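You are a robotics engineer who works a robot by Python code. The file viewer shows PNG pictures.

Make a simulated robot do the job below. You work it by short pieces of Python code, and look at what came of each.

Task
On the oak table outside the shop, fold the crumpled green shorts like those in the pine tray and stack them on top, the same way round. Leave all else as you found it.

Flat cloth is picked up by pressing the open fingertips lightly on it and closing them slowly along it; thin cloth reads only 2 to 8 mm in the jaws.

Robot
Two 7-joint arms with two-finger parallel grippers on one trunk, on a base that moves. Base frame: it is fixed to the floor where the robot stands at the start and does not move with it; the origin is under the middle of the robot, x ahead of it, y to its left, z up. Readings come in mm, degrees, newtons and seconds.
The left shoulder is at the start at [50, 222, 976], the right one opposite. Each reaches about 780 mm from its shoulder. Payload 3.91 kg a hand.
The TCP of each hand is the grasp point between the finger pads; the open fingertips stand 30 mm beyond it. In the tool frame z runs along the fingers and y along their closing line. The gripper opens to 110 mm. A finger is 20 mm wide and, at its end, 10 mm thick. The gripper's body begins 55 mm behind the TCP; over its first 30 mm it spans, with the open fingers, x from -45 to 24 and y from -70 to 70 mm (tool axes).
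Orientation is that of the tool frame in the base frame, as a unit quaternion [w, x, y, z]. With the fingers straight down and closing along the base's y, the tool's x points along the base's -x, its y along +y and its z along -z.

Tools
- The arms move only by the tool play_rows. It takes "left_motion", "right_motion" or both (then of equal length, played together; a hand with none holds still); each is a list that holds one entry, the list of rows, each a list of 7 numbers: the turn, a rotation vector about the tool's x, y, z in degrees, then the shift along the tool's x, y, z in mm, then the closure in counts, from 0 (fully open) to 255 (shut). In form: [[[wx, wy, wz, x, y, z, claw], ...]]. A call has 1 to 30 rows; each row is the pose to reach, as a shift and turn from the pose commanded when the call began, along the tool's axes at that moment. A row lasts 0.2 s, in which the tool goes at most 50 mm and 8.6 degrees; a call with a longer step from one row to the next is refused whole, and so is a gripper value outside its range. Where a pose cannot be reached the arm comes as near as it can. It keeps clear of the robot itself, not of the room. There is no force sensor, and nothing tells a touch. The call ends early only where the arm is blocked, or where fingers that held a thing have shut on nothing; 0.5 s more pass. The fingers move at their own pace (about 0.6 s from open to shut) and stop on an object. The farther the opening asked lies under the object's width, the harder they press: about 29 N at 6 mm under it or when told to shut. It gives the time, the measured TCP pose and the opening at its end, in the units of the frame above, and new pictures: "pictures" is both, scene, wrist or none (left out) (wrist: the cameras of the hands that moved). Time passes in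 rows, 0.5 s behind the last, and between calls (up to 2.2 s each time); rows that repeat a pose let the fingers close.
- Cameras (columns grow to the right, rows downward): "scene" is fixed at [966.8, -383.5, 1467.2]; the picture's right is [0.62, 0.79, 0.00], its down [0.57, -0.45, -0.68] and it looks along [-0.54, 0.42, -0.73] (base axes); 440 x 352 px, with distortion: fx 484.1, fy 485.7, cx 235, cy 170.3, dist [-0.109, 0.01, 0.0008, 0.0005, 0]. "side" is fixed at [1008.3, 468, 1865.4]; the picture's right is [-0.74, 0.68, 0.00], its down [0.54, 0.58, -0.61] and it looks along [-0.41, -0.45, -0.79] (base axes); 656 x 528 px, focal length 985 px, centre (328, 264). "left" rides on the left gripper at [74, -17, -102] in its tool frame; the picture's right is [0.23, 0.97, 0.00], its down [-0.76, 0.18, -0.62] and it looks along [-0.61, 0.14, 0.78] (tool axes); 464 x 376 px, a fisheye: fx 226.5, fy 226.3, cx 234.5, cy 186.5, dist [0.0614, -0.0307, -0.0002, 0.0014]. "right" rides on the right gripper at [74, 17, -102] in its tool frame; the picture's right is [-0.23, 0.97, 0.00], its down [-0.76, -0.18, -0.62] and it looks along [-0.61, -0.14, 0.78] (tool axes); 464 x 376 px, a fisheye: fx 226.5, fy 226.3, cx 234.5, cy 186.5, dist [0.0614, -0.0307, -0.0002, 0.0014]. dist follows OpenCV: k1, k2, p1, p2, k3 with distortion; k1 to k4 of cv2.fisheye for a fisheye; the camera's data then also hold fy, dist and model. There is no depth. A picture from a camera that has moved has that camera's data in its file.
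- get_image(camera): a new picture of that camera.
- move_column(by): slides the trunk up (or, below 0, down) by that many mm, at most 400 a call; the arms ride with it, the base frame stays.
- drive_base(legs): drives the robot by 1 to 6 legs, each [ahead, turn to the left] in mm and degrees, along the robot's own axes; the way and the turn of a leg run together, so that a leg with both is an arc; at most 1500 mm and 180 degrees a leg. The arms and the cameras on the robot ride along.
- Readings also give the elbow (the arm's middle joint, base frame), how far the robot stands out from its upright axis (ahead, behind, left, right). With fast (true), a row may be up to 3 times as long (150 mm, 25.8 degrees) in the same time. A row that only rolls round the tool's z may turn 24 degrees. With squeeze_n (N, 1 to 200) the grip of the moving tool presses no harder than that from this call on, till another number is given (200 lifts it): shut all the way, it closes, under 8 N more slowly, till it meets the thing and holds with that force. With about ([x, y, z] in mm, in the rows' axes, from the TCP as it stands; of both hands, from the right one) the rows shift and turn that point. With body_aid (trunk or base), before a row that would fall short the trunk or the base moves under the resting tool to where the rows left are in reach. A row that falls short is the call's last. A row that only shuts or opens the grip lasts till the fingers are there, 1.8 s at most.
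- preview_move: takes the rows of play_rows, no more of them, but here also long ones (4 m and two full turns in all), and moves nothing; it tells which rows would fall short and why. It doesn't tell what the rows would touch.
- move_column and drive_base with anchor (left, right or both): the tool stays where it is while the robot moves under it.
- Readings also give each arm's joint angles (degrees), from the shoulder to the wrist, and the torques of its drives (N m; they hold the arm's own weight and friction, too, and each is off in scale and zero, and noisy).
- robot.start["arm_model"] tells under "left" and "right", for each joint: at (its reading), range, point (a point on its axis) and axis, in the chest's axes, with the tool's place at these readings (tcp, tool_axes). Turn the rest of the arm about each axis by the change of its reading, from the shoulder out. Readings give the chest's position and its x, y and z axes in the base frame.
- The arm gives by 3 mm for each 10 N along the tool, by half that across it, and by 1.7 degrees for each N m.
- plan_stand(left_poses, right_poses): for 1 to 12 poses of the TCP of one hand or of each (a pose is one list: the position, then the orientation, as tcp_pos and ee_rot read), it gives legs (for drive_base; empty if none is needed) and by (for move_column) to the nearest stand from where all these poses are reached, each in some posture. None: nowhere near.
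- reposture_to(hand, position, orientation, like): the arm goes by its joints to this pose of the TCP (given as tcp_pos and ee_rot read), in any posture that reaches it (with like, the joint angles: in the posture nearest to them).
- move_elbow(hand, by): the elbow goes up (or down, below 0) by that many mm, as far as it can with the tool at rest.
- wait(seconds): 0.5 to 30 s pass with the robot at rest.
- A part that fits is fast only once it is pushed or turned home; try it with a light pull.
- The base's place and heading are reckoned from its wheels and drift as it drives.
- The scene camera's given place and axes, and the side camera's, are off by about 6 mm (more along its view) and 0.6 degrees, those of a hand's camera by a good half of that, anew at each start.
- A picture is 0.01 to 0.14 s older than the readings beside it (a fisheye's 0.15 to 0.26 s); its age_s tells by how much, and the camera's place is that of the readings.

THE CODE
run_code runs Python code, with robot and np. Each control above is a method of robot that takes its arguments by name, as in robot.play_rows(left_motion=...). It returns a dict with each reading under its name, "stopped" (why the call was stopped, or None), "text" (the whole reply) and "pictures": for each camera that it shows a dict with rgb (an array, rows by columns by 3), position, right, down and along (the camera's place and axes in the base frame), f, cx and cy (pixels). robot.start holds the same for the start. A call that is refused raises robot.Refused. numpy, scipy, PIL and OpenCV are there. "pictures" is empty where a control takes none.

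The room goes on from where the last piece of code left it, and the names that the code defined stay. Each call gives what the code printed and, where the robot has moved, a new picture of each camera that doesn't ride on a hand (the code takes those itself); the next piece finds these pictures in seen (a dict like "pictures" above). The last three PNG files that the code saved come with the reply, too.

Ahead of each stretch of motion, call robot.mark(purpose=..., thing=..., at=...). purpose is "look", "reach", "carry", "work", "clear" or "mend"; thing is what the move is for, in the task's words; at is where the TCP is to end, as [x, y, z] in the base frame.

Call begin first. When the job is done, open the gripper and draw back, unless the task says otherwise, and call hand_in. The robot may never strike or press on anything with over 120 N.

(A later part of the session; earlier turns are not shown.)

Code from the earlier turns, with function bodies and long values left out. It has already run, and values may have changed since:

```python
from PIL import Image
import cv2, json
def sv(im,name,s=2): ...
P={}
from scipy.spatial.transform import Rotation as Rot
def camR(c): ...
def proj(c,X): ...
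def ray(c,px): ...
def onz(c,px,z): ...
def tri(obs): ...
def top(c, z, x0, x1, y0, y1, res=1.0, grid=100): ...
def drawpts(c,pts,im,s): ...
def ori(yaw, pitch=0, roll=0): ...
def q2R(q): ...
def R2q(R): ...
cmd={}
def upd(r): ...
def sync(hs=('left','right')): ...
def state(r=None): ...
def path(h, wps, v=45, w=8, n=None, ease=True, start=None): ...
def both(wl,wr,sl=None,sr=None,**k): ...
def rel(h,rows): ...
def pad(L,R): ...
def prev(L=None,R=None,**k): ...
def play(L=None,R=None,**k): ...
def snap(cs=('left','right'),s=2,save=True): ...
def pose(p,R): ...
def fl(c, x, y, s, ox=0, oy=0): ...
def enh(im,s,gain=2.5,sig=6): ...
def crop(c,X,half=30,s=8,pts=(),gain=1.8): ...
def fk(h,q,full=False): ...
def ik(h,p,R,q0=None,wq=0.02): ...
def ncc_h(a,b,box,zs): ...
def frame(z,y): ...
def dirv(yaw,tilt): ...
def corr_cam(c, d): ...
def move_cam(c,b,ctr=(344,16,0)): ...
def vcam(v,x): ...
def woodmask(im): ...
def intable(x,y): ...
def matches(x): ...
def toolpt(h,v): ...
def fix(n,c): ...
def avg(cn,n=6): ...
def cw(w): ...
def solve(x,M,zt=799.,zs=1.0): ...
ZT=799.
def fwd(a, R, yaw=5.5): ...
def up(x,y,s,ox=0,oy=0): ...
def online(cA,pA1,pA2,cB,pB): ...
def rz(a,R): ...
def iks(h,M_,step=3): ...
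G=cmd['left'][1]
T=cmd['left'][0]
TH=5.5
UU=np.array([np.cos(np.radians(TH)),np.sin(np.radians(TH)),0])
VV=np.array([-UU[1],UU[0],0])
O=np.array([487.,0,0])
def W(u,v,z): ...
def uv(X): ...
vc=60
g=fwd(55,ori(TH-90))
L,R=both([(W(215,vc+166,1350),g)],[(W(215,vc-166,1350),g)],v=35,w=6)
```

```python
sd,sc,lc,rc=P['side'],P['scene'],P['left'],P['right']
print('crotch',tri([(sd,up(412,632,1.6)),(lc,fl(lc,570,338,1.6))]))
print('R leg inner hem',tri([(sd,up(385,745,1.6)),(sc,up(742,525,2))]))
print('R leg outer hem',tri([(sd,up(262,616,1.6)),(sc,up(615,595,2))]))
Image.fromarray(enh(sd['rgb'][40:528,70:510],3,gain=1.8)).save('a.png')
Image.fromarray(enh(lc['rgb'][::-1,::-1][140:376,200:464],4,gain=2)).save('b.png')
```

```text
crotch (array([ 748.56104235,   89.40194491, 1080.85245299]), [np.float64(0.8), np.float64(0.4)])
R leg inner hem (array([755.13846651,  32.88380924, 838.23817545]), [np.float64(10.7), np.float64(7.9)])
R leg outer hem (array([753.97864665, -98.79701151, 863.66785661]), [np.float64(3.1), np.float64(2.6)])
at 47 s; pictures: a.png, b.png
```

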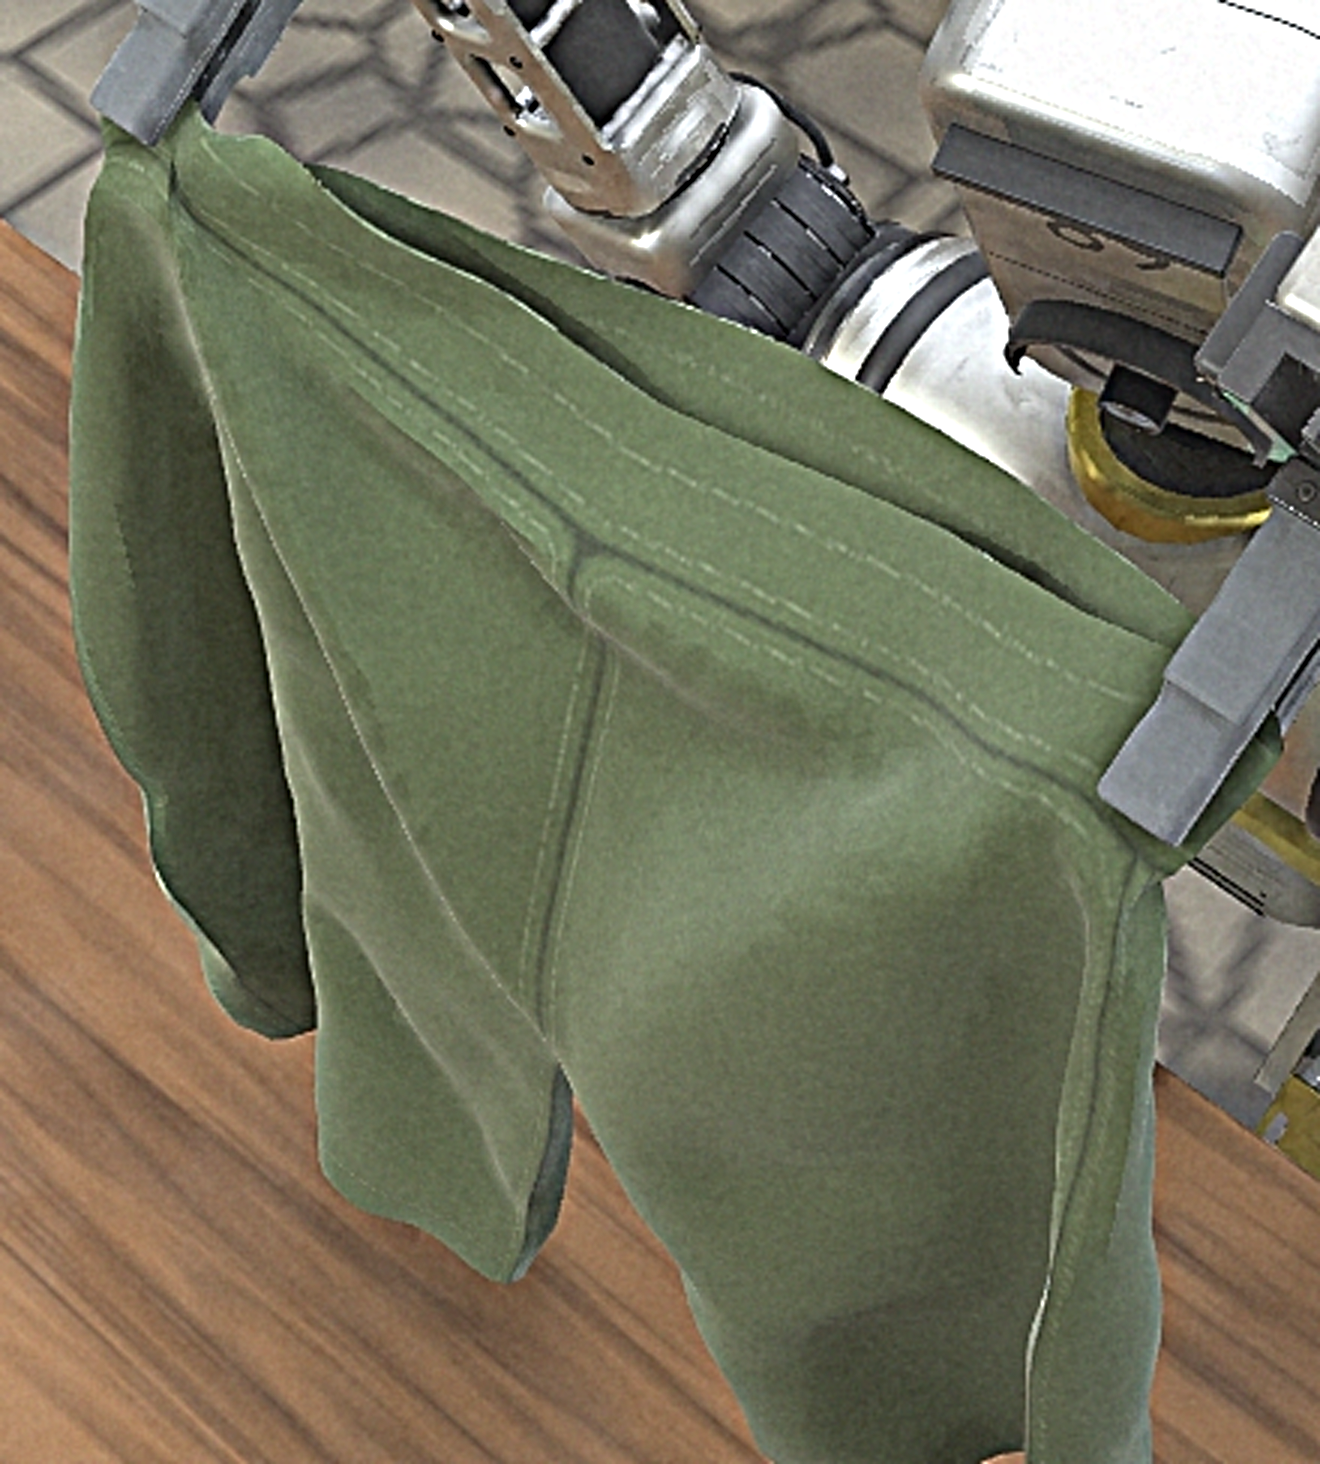

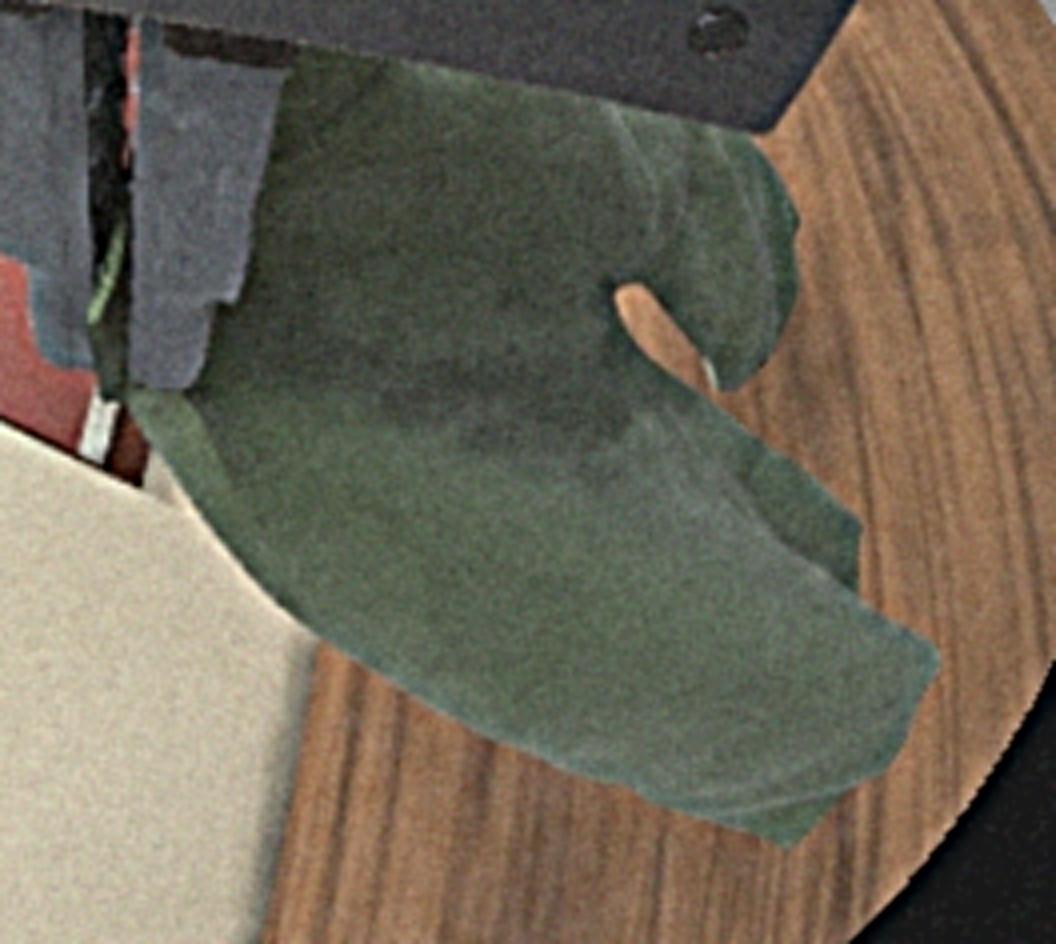

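```python
robot.mark(purpose='work',thing='green shorts: lay them out flat on the table',at=W(130,270,840).round().tolist())
r=robot.move_column(by=100); upd(r); sync(); state()
vc=100; hw=171
def tip(u,v,h,R,d=30): return W(u,v,ZT+h)-R.apply([0,0,d])
def G(t): return fwd(t,ori(TH-90))
lay=[(470,580,72),(640,520,80),(600,465,76),(450,315,55),(300,165,28),(195,65,8),(112,8,0)]
wl=[];wr=[]
for i,(u,h,t) in enumerate(lay):
    k=np.clip(h/200,0,1)
    wr.append((tip(u,vc-hw,h,G(t)),G(t)))
    wl.append((tip(u+18*(1-k),vc+hw,h-18*k,G(t)),G(t)))
L,R=both(wl,wr,v=45,w=8); prev(L,R); iks('left',L); iks('right',R)
```

```text
t 49.3 stopped None base [343.0, 17.8, 5.5] chest [343.6, 15.4, 1076.1]
  left [ 679.7  246.3 1449.1] err [0. 0. 0.] 0.0 w 3.9 q [163.3, 30.9, -91.3, 68.6, 102.1, -103.3, -51.0] elb [435.0, 384.0, 1330.0]
  right [ 712.4  -84.8 1450.3] err [0. 0. 0.] 0.0 w 3.9 q [160.9, 22.3, -87.0, 65.3, -80.0, 104.5, -45.2] elb [515.0, -286.0, 1344.0]
preview 30 rows: right hand would fall short: row 10, 11 (row 10: the arm is stretched; short by 17.0 mm and 1.0 degrees; another posture of the arm reaches the last pose; with body_aid the robot looks for a place from which the rows are in reach)
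left [ 697.  253. 1443.] [ 162.   32.  -92.   70.  100. -100.  -51.] 0.0
left [ 799.  290. 1407.] [151.  38. -96.  75.  90. -82. -52.] 0.0
left [ 903.  312. 1369.] [ 140.   37. -100.   71.   80.  -63.  -52.] 0.0
left [1034.  326. 1334.] [125.  20. -98.  37.  80. -45. -66.] 0.0
left [1042.  326. 1267.] [ 121.   27. -102.   53.   70.  -40.  -51.] 0.0
left [ 962.  318. 1185.] [ 124.   43. -106.   84.   66.  -53.  -37.] 0.0
left [ 878.  310. 1107.] [ 126.   53. -108.  106.   69.  -63.  -31.] 0.0
left [ 799.  302. 1026.] [ 126.   60. -111.  119.   77.  -71.  -28.] 0.0
left [720. 295. 945.] [ 122.   65. -116.  129.   83.  -75.  -26.] 0.0
left [637. 287. 868.] [ 115.   68. -122.  137.   85.  -75.  -22.] 0.0
left [590. 282. 836.] [ 110.   70. -125.  142.   81.  -75.  -19.] 1.3
right [ 730.  -79. 1446.] [159.  22. -88.  66. -82. 102. -45.] 0.0
right [ 838.  -47. 1418.] [149.  20. -93.  66. -93.  84. -43.] 0.0
right [ 947.  -27. 1384.] [ 139.   15.  -98.   58. -104.   67.  -42.] 0.0
right [1078.  -14. 1347.] [ 123.   -8.  -96.    8. -100.   45.  -68.] 7.5
right [1063.  -16. 1273.] [ 123.   10. -106.   48. -114.   47.  -36.] 0.0
right [ 982.  -24. 1192.] [ 127.   23. -108.   81. -113.   60.  -22.] 0.0
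right [ 898.  -32. 1112.] [ 129.   30. -109.  102. -107.   68.  -13.] 0.0
right [ 817.  -40. 1030.] [ 127.   33. -109.  115.  -97.   73.   -7.] 0.0
right [738. -47. 947.] [ 121.   34. -111.  126.  -91.   72.   -0.] 0.0
right [653. -55. 869.] [ 112.   33. -116.  134.  -90.   68.    8.] 0.0
right [605. -60. 837.] [ 107.   31. -119.  139.  -95.   66.   16.] 0.0
at 50 s; pictures: scene, side
```

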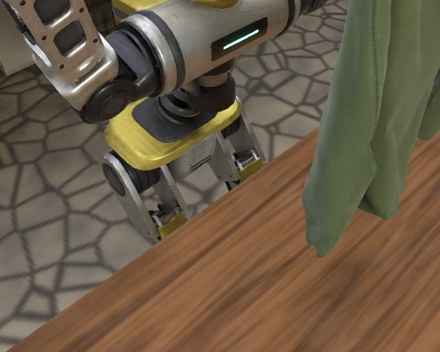

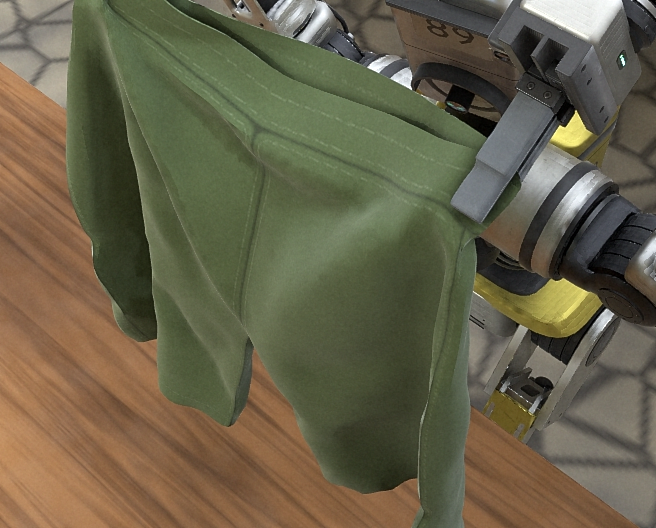

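```python
lay=[(450,575,74),(612,512,82),(580,465,78),(440,315,55),(300,165,28),(200,65,8),(118,8,0)]
wl=[];wr=[]
for i,(u,h,t) in enumerate(lay):
    k=np.clip(h/200,0,1)
    wr.append((tip(u,vc-hw,h,G(t)),G(t)))
    wl.append((tip(u+18*(1-k),vc+hw,h-18*k,G(t)),G(t)))
L,R=both(wl,wr,v=46,w=8); r=prev(L,R)
if 'every row is in reach' in r['text'] and len(L)<=30:
    play(L,R)
    for c in ('left','right'): avg(c,1)
    Image.fromarray(np.hstack([cv2.resize(P[c]['rgb'][::-1,::-1],None,fx=1.6,fy=1.6,interpolation=cv2.INTER_CUBIC) for c in ('left','right')])).save('a.png')
```

```text
preview 29 rows: every row is in reach
["left joints allow a turn about the tool's z of: [150.0, -190.0]", "right joints allow a turn about the tool's z of: [160.0, -180.0]"]
t 58.6 stopped None base [343.0, 17.8, 5.5] chest [343.5, 15.4, 1077.5]
  left [595.6 284.9 837.8] err [-0.1  2.2  1.5] 0.3 w 3.5 q [107.3, 70.9, -122.1, 141.2, 80.9, -75.9, -20.3] elb [456.0, 527.0, 1101.0]
  right [614.  -59.4 838.3] err [ 2.7 -0.   1.3] 0.4 w 3.9 q [105.0, 32.0, -116.5, 137.9, -95.6, 68.3, 14.0] elb [683.0, -318.0, 1136.0]
at 59 s; pictures: scene, side, a.png
```

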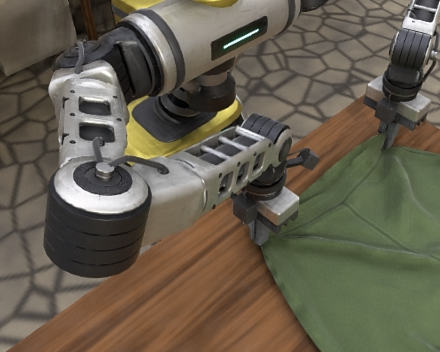

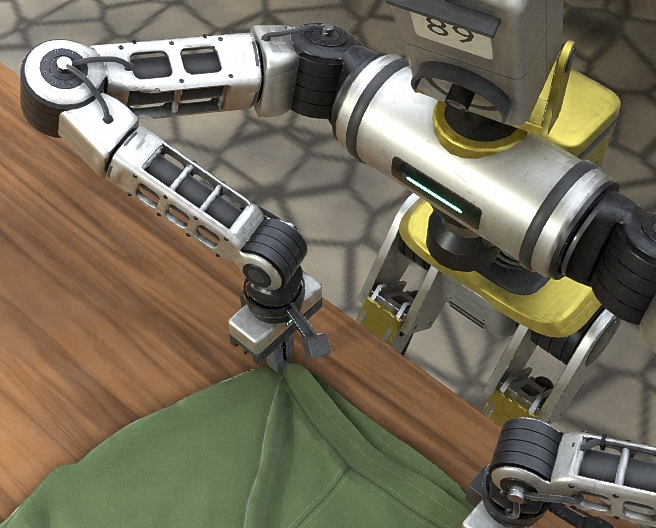

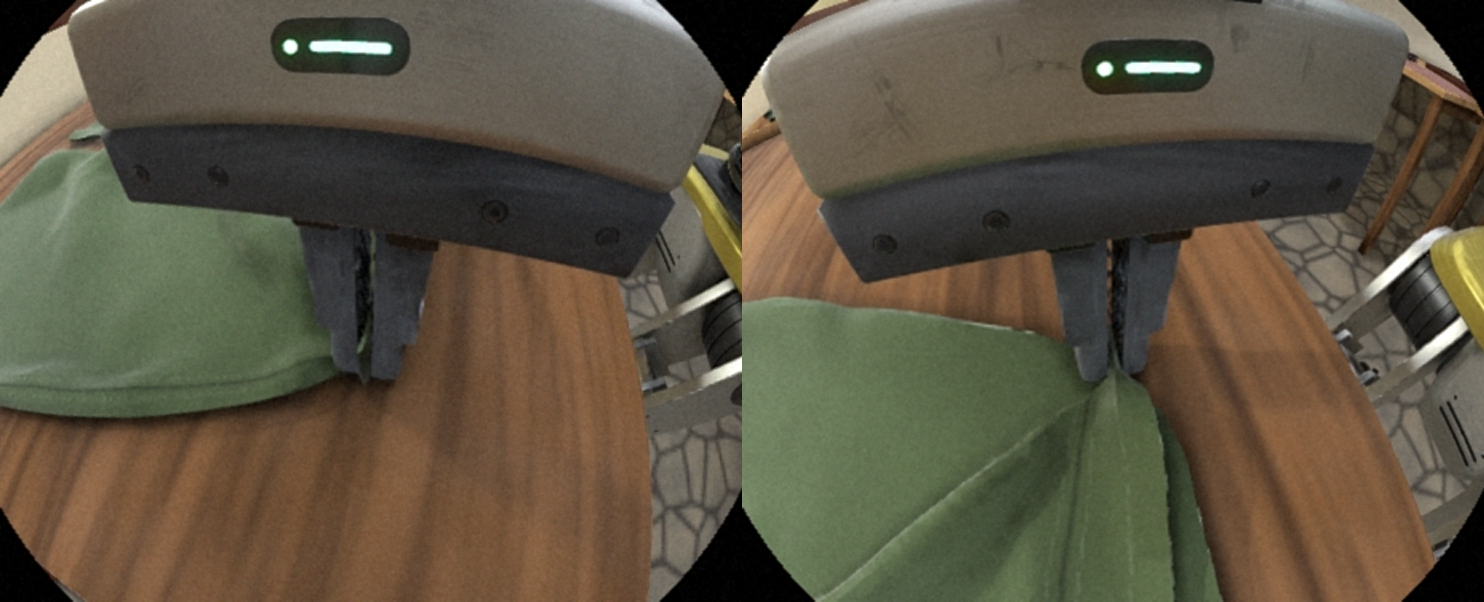

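```python
def oT(yaw,t): return ori(yaw,t,180)
p,g=cmd['left']
wl=[(p+[0,0,3],g,cw(45)),(p+[3,5,60],g,cw(60)),(W(260,260,1050),fwd(15,ori(TH-135,0)),cw(60)),(W(420,120,1170),oT(TH-15,35),cw(56))]
L=[(p,g,cw(25)),(p,g,cw(45))]+path('left',wl[1:],start=(p,g,cw(45)))
prev(L=L); iks('left',L)
```

```text
preview 19 rows: every row is in reach
left [596. 283. 836.] [ 107.   70. -122.  141.   81.  -76.  -20.] 0.0
left [599. 288. 899.] [ 116.   73. -115.  141.   95.  -84.  -24.] 0.0
left [645. 287. 983.] [ 125.   67. -106.  133.  104.  -91.  -47.] 0.0
left [ 716.  284. 1046.] [ 127.   59. -101.  118.  103.  -91.  -75.] 0.0
left [ 777.  264. 1098.] [127.  49. -98. 105. 100. -90. -99.] 0.0
left [ 840.  214. 1143.] [ 126.   37.  -95.   91.   97.  -85. -122.] 0.0
left [ 894.  160. 1170.] [ 123.   25.  -93.   76.   96.  -80. -142.] 0.0
at 59 s; pictures: scene, side
```

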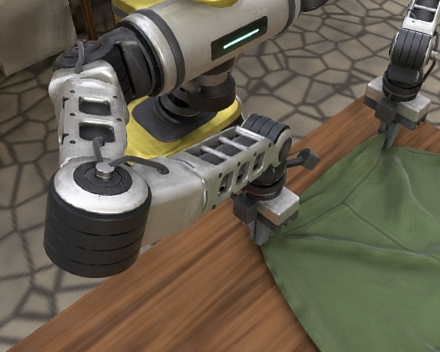

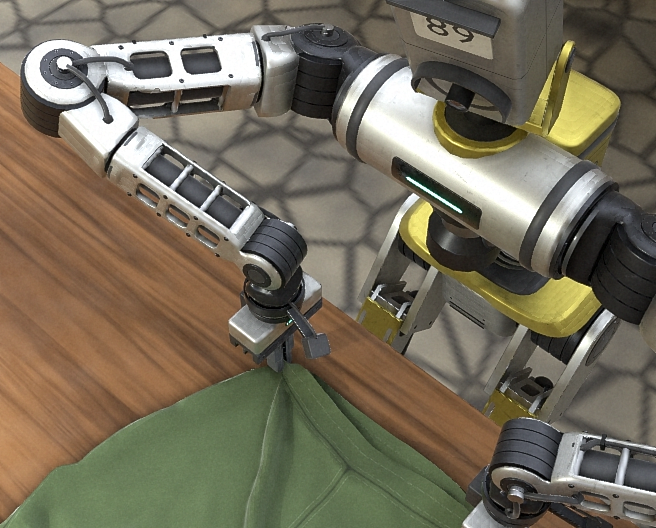

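```python
robot.mark(purpose='reach',thing='right hem corner of the green shorts',at=W(470,110,1120).round().tolist())
wl=[(p+[3,5,60],g,cw(60)),(W(270,255,1030),fwd(10,ori(TH-135,0)),cw(60)),(W(470,110,1120),oT(TH-12,22),cw(56))]
L=[(p,g,cw(25)),(p,g,cw(45))]+path('left',wl,start=(p,g,cw(45)))
r=prev(L=L)
if 'every row is in reach' in r['text']: play(L=L)
def topT(c,z,u0,u1,v0,v1,res=1.0,grid=50):
    # top view in table axes: up = away from the robot, left = left
    o=dict(c); Rz=Rot.from_euler('z',-TH,degrees=True)
    o['position']=Rz.apply(np.array(c['position'])-O)
    for k in('right','down','along'): o[k]=Rz.apply(c[k])
    return top(o,z,u0,u1,v0,v1,res=res,grid=grid)
for c in ('left','side','scene'): avg(c,4)
sv(P['left']['rgb'],'a.png',2.5)
Image.fromarray(topT(P['left'],ZT+8,200,800,-350,500,res=.7)).save('b.png')
Image.fromarray(np.hstack([topT(P[c],ZT+8,0,500,-250,450,res=1) for c in('side','scene')])).save('c.png')
```

```text
preview 18 rows: every row is in reach
["left joints allow a turn about the tool's z of: [10.0, -330.0]"]
t 63.2 stopped None base [343.0, 17.8, 5.5] chest [343.3, 15.4, 1076.5]
  left [ 944.1  155.4 1120.9] err [-0.2  0.9  0.9] 0.3 w 56.6 q [116.0, 9.7, -94.7, 46.8, 99.2, -87.5, -154.5] elb [635.0, 298.0, 1205.0]
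  right [613.8 -59.1 838.2] err [2.5 0.3 1.2] 0.4 w 3.9 q [105.1, 32.0, -116.4, 137.9, -95.3, 68.4, 14.0] elb [682.0, -318.0, 1136.1]
at 63 s; pictures: scene, side, a.png, b.png, c.png
```

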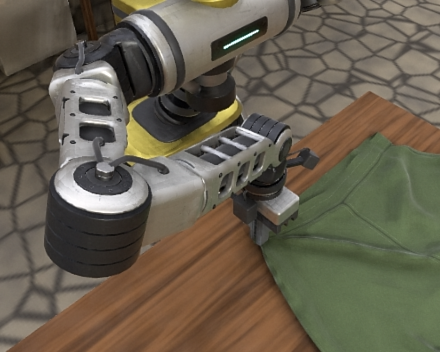

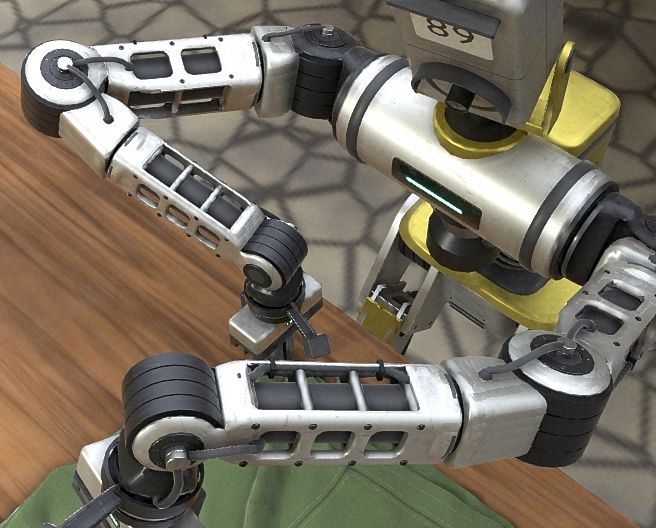

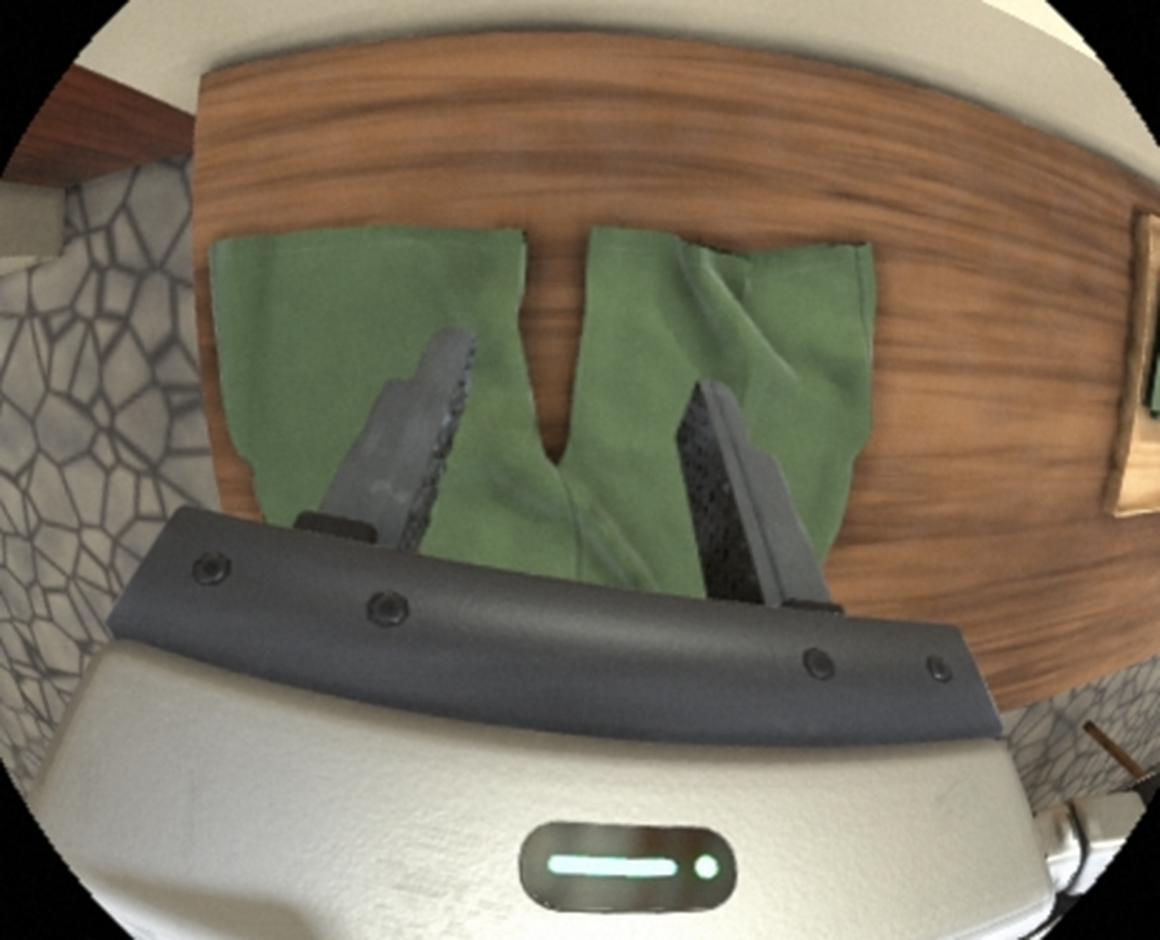

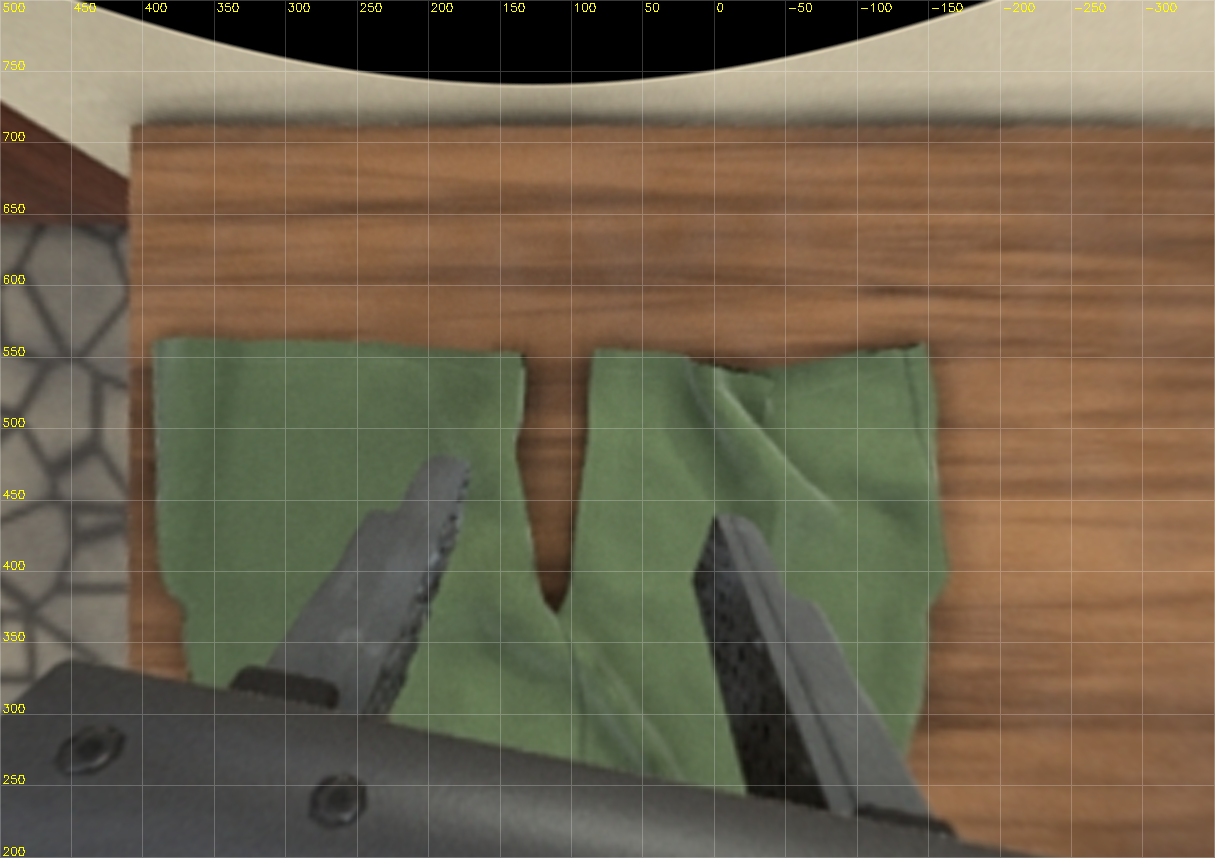

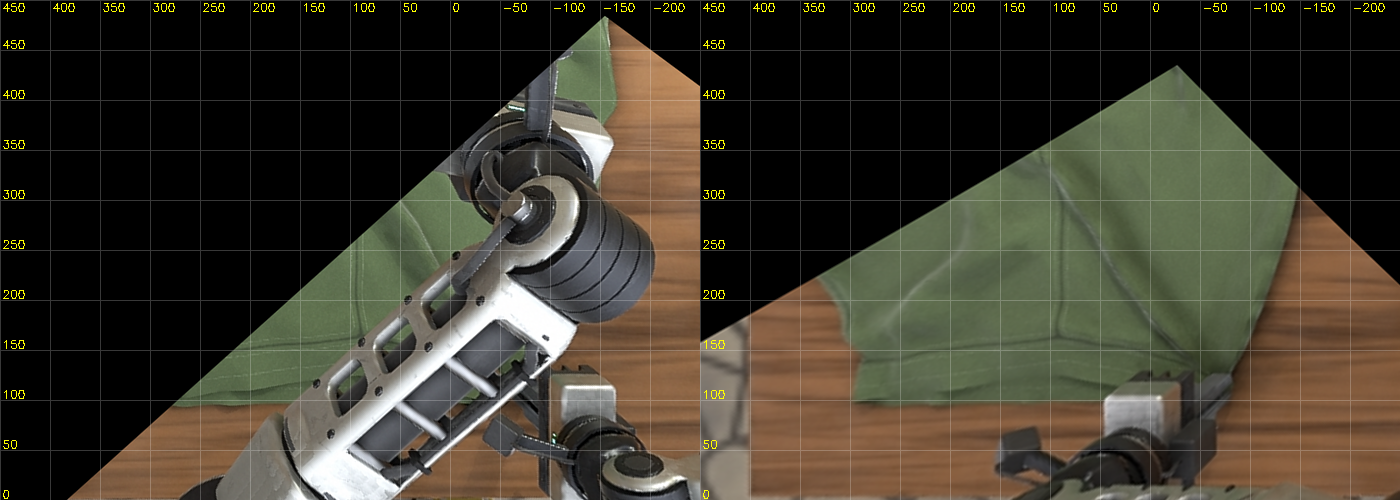

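```python
P['flat']=P['left']
robot.mark(purpose='reach',thing='right hem corner of the green shorts',at=W(535,-128,825).round().tolist())
r=robot.drive_base(legs=[[15,-15]],anchor='right'); upd(r); print(r['text']); sync(); state()
c=avg('left',4)
sv(c['rgb'],'a.png',2.5)
Image.fromarray(topT(c,ZT+8,250,750,-300,450,res=.6)).save('b.png')
```

```text
time_s: 67.9
left_tcp_pos: [970.6, 24.1, 1121.2]
left_ee_rot: [0.03, 0.968, -0.164, 0.189]
left_grip_width: 56.6
left_joint angles: [116.6, 9.9, -96.1, 47.3, 100.6, -86.9, -154.6]
left_joint torques: [14.99, 1.27, 4.5, -2.47, -0.22, 0.23, -0.05]
left_elbow: [698.0, 230.0, 1208.0]
right_tcp_pos: [612.3, -58.8, 841.1]
right_ee_rot: [0.003, 0.672, 0.74, 0.001]
right_grip_width: 3.9
right_joint angles: [102.9, 19.4, -111.5, 130.3, -91.9, 69.4, 6.7]
right_joint torques: [9.38, 0.03, 4.33, -0.31, 0.09, -0.07, 0.07]
right_elbow: [648.0, -325.0, 1134.0]
trunk travel left (down, up): [-319.0, 163.0]
robot x, y, heading: [352.9, 13.0, -6.8]
stands out: [660.0, 290.0, 320.0, 370.0]
chest position: [354.6, 15.3, 1077.3]
chest axes: [[0.9931, -0.1176, 0.0], [0.1176, 0.9931, 0.0], [0.0, 0.0, 1.0]]
stopped in leg 1: the robot was blocked (the scanner: something stands in the base's way); the commanded pose is now the measured one
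t 67.9 stopped stopped in leg 1: the robot was blocked (the scanner: something stands in the base's way); the commanded pose is now the measured one base [352.9, 13.0, -6.8] chest [354.6, 15.3, 1077.3]
  left [ 970.6   24.1 1121.2] err [0. 0. 0.] 0.0 w 56.6 q [116.6, 9.9, -96.1, 47.3, 100.6, -86.9, -154.6] elb [698.0, 230.0, 1208.0]
  right [612.3 -58.8 841.1] err [0. 0. 0.] 0.0 w 3.9 q [102.9, 19.4, -111.5, 130.3, -91.9, 69.4, 6.7] elb [648.0, -325.0, 1134.0]
at 68 s; pictures: scene, side, a.png, b.png
```

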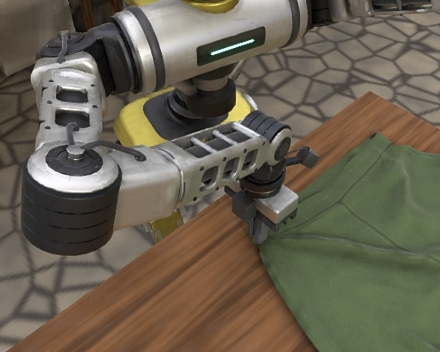

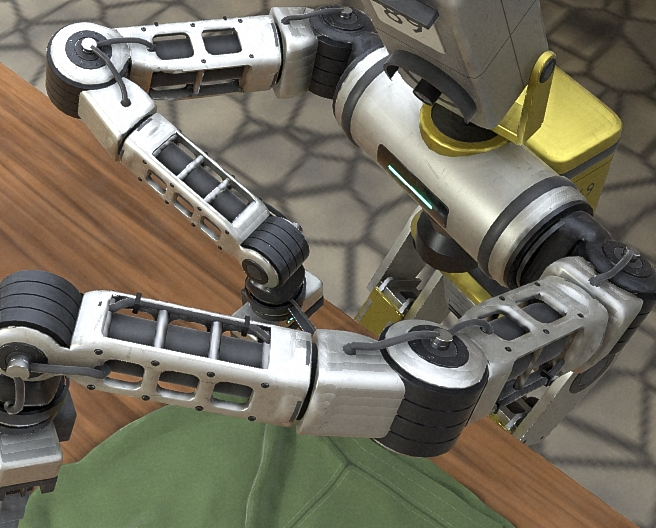

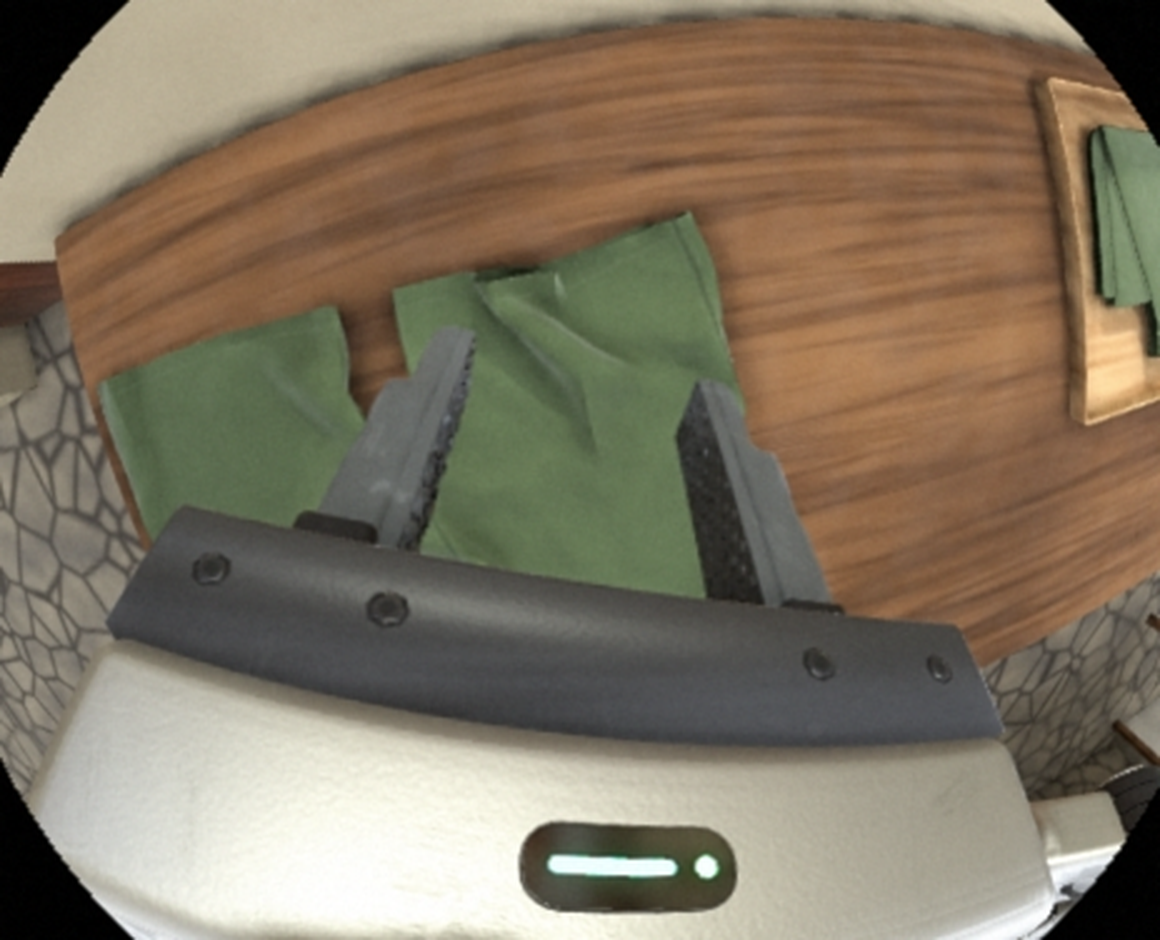

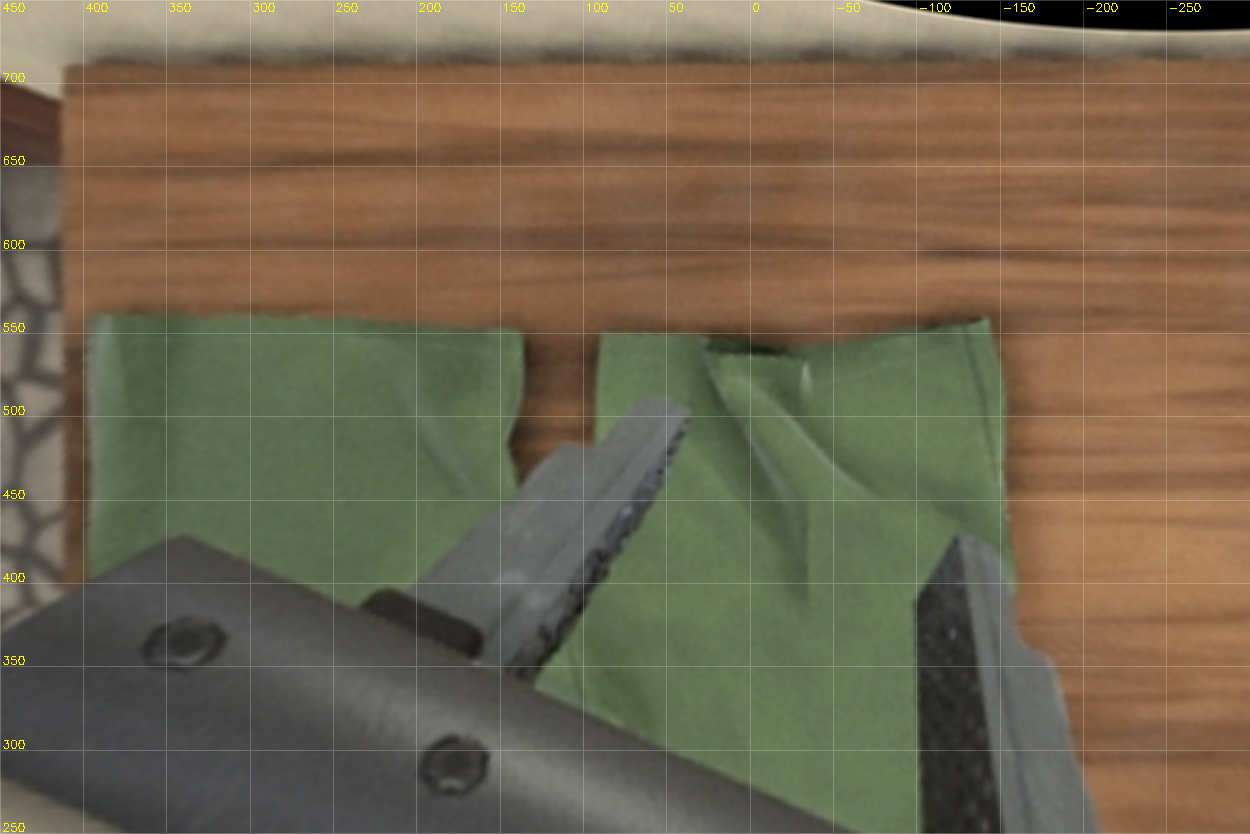

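```python
P['flat2']=P['left']
gL=oT(TH-12,40)
def edgept(u,v,z,R,e=(-10,0,30)): return W(u,v,z)-R.apply(e)
pu,pv=533,-135
T=edgept(pu,pv,800.5,gL); print(T)
L=path('left',[(T+[-25,15,110],gL,cw(42)),(T+[0,0,25],gL,cw(42))])
r=prev(L=L+[(T,gL,cw(42))]); iks('left',L+[(T,gL,0)])
if 'every row is in reach' in r['text']:
    play(L=L); c=avg('left',4)
    pts=[T+gL.apply([-10,s_,30]) for s_ in (21,-21,0)]
    Image.fromarray(np.hstack([crop(c,W(pu,pv,803),half=70,s=5,pts=pts),topT(c,ZT+6,470,610,-210,-70,res=.2,grid=10)])).save('a.png'); print([uv(p_).round() for p_ in pts])
```

```text
[1018.93688196  -81.97691892  829.90920939]
preview 9 rows: every row is in reach
left [ 971.   11. 1103.] [ 115.   10.  -97.   52.   99.  -83. -150.] 0.0
left [984. -50. 992.] [ 107.    6. -106.   62.   82.  -65. -123.] 0.0
left [1012.  -80.  875.] [  93.   -4. -113.   49.   71.  -53. -113.] 0.0
left [1019.  -82.  830.] [  87.   -7. -114.   40.   69.  -49. -115.] 0.0
["left joints allow a turn about the tool's z of: [50.0, -300.0]"]
t 70.7 stopped None base [352.9, 13.0, -6.8] chest [354.6, 15.3, 1078.3]
  left [1020.8  -81.4  855.2] err [1.9 0.6 0.3] 0.2 w 41.7 q [90.3, -6.8, -114.0, 41.9, 71.4, -50.9, -115.6] elb [716.0, 143.0, 1072.0]
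  right [612.2 -58.7 841. ] err [-0.1  0.1 -0.1] 0.0 w 3.9 q [102.8, 19.4, -111.7, 130.2, -92.1, 69.3, 6.7] elb [648.0, -325.0, 1134.0]
[array([ 529., -156.,  800.]), array([ 537., -114.,  800.]), array([ 533., -135.,  800.])]
at 71 s; pictures: scene, side, a.png
```

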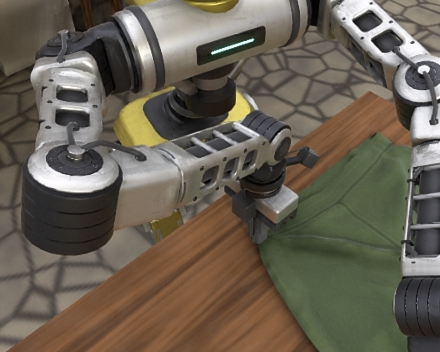

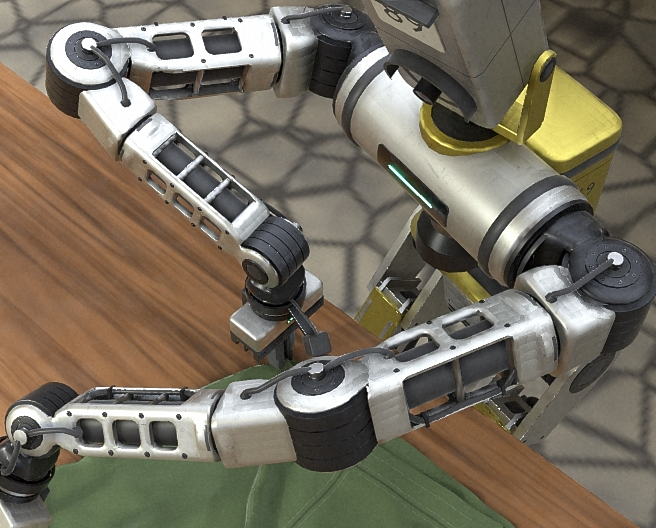

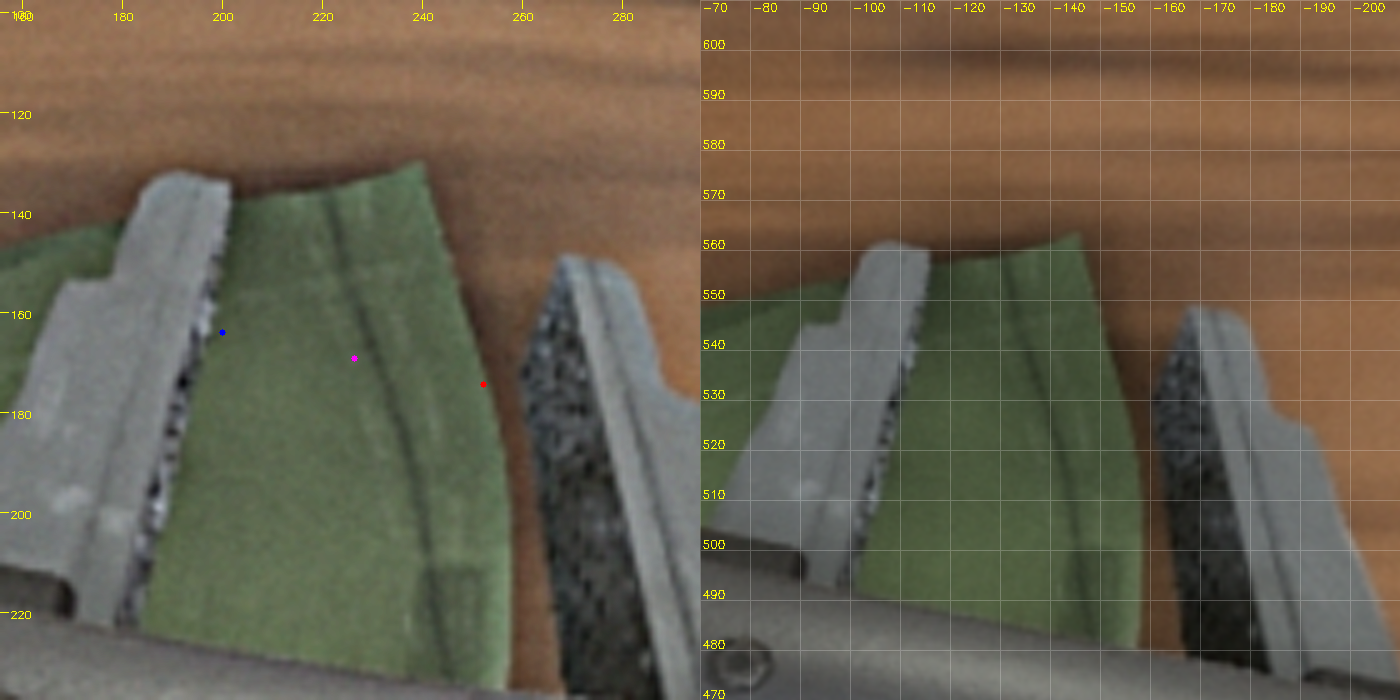

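```python
pu,pv=532,-141
T=edgept(pu,pv,800.5,gL)
L=[(T+[0,0,13],gL,cw(42)),(T+[0,0,3],gL,cw(42)),(T,gL,cw(42))]+[(T,gL,cw(w)) for w in (42,34,26,18,10,2,0,0)]
play(L=L)
c=avg('left',3)
Image.fromarray(crop(c,W(pu,pv,803),half=70,s=5)).save('a.png')
```

```text
["left joints allow a turn about the tool's z of: [50.0, -300.0]"]
t 78.8 stopped None base [352.9, 13.0, -6.8] chest [354.3, 15.4, 1078.3]
  left [1020.4  -87.9  831.7] err [1.9 0.1 1.8] 0.5 w 2.7 q [86.7, -9.3, -114.2, 37.3, 69.8, -49.0, -115.9] elb [710.0, 130.0, 1053.0]
  right [612.1 -58.7 841.1] err [-0.2  0.1  0. ] 0.2 w 3.9 q [102.7, 19.4, -111.7, 130.2, -92.1, 69.3, 6.7] elb [648.0, -325.0, 1134.0]
at 79 s; pictures: scene, side, a.png
```

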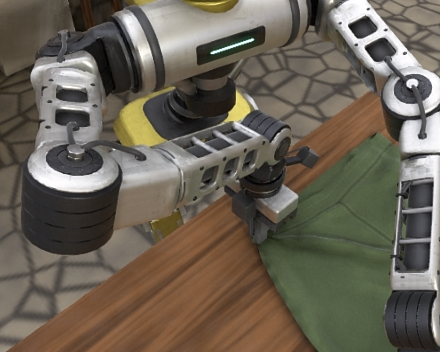

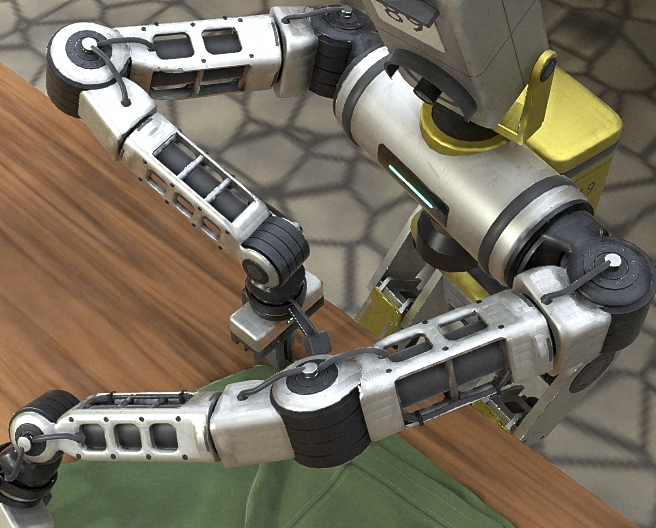

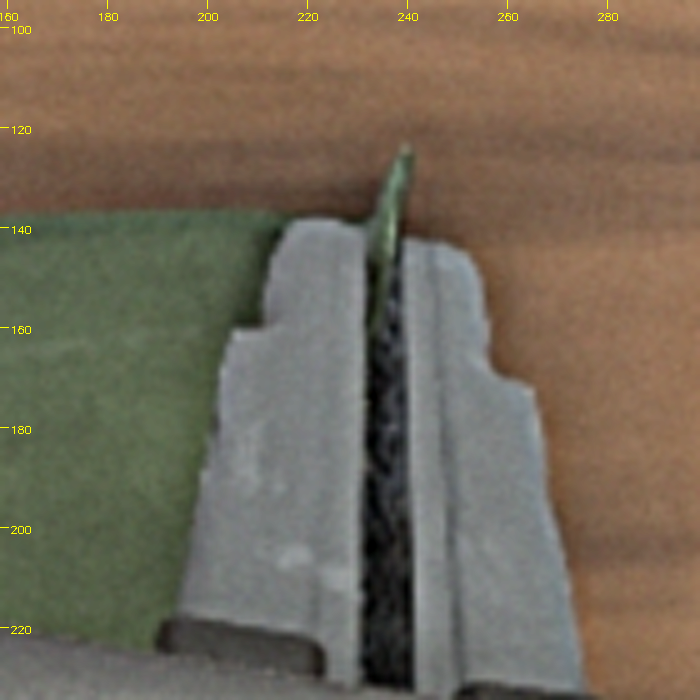

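```python
def lean(a,R): return Rot.from_rotvec(UU*np.radians(a))*R
pL0=uv(cmd['left'][0]+cmd['left'][1].apply([-10,0,30])); pR0=uv(cmd['right'][0]+cmd['right'][1].apply([0,0,30])); print(pL0,pR0)
N=23; sp=np.ones(N); sp[0]=sp[-1]=.45; sp[1]=sp[-2]=.85; S=np.cumsum(sp)/sp.sum()
pL1=np.array([536,361,813.]); pR1=np.array([117,284,816.])
L=[];R=[]
for s in S:
    th=np.pi*s; k=(1-np.cos(th))/2; k=0.75*k+0.25*s
    a=pL0+(pL1-pL0)*k+[0,0,205*np.sin(th)]
    g=lean(-20*s*s,oT(TH-12+20*s,40))
    L.append((edgept(*a,g),g,255))
    b=pR0+(pR1-pR0)*k+[14*np.sin(th),0,142*np.sin(th)]
    g=lean(28*s*s,fwd(-9*np.sin(th),ori(TH-90+152*s)))
    R.append((edgept(*b,g,(0,0,30)),g,255))
prev(L,R); iks('left',L); iks('right',R)
print(max(np.linalg.norm(a[0]-b[0]) for a,b in zip(L,L[1:])),max(np.degrees((a[1].inv()*b[1]).magnitude()) for a,b in zip(R,R[1:])))
print([int(np.linalg.norm(a[0]+a[1].apply([-10,0,30])-b[0]-b[1].apply([0,0,30]))) for a,b in zip(L,R)])
```

```text
[ 532.  -141.   800.5] [119.25293001 -70.63168283 811.10060048]
preview 23 rows: right hand would fall short: row 18, 19, 20, 21, 22, 23 (row 18: joint 2 at its end (1 is at the shoulder); short by 16.0 mm and 5.0 degrees; no clear posture reaches the last pose from here; it does with the tool turned by [14.0, 5.0, 2.0] degrees about the base axes; with body_aid the robot looks for a place from which the rows are in reach)
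left [1018.  -85.  843.] [  89.   -8. -114.   41.   70.  -50. -115.] 0.0
left [1015.  -48.  926.] [ 100.    2. -111.   56.   73.  -58. -112.] 0.0
left [1009.   21.  995.] [ 109.   15. -109.   70.   76.  -63. -112.] 0.0
left [1001.  113. 1035.] [ 114.   31. -109.   81.   78.  -64. -115.] 0.0
left [ 992.  212. 1037.] [ 116.   46. -109.   88.   78.  -62. -121.] 0.0
left [ 984.  304. 1002.] [ 114.   60. -111.   90.   79.  -56. -127.] 0.0
left [977. 376. 935.] [ 108.   69. -113.   87.   81.  -45. -134.] 0.0
left [974. 415. 855.] [  97.   70. -115.   80.   89.  -31. -140.] 0.0
left [974. 418. 841.] [  95.   70. -115.   78.   91.  -29. -141.] 0.0
right [613. -57. 850.] [ 103.   20. -110.  130.  -89.   70.    2.] 0.0
right [618. -30. 907.] [ 106.   17. -100.  124.  -75.   77.  -23.] 0.0
right [619.  19. 955.] [106.  10. -91. 114. -67.  83. -44.] 0.0
right [616.  82. 981.] [105.  -1. -85. 103. -66.  86. -64.] 0.0
right [609. 149. 982.] [103. -12. -83.  92. -69.  84. -84.] 0.0
right [600. 211. 956.] [  99.  -21.  -84.   85.  -76.   79. -104.] 0.0
right [589. 256. 909.] [  92.  -21.  -90.   89.  -87.   66. -122.] 21.9
right [579. 278. 852.] [  70.  -21.  -90.   91. -113.   68. -140.] 23.1
right [578. 280. 842.] [  66.  -21.  -90.   91. -117.   68. -144.] 20.8
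33.53729301672239 7.623009949657136
[417, 415, 413, 411, 409, 408, 406, 406, 405, 405, 405, 406, 407, 408, 409, 411, 413, 415, 417, 420, 422, 424, 426]
at 79 s; pictures: scene, side
```

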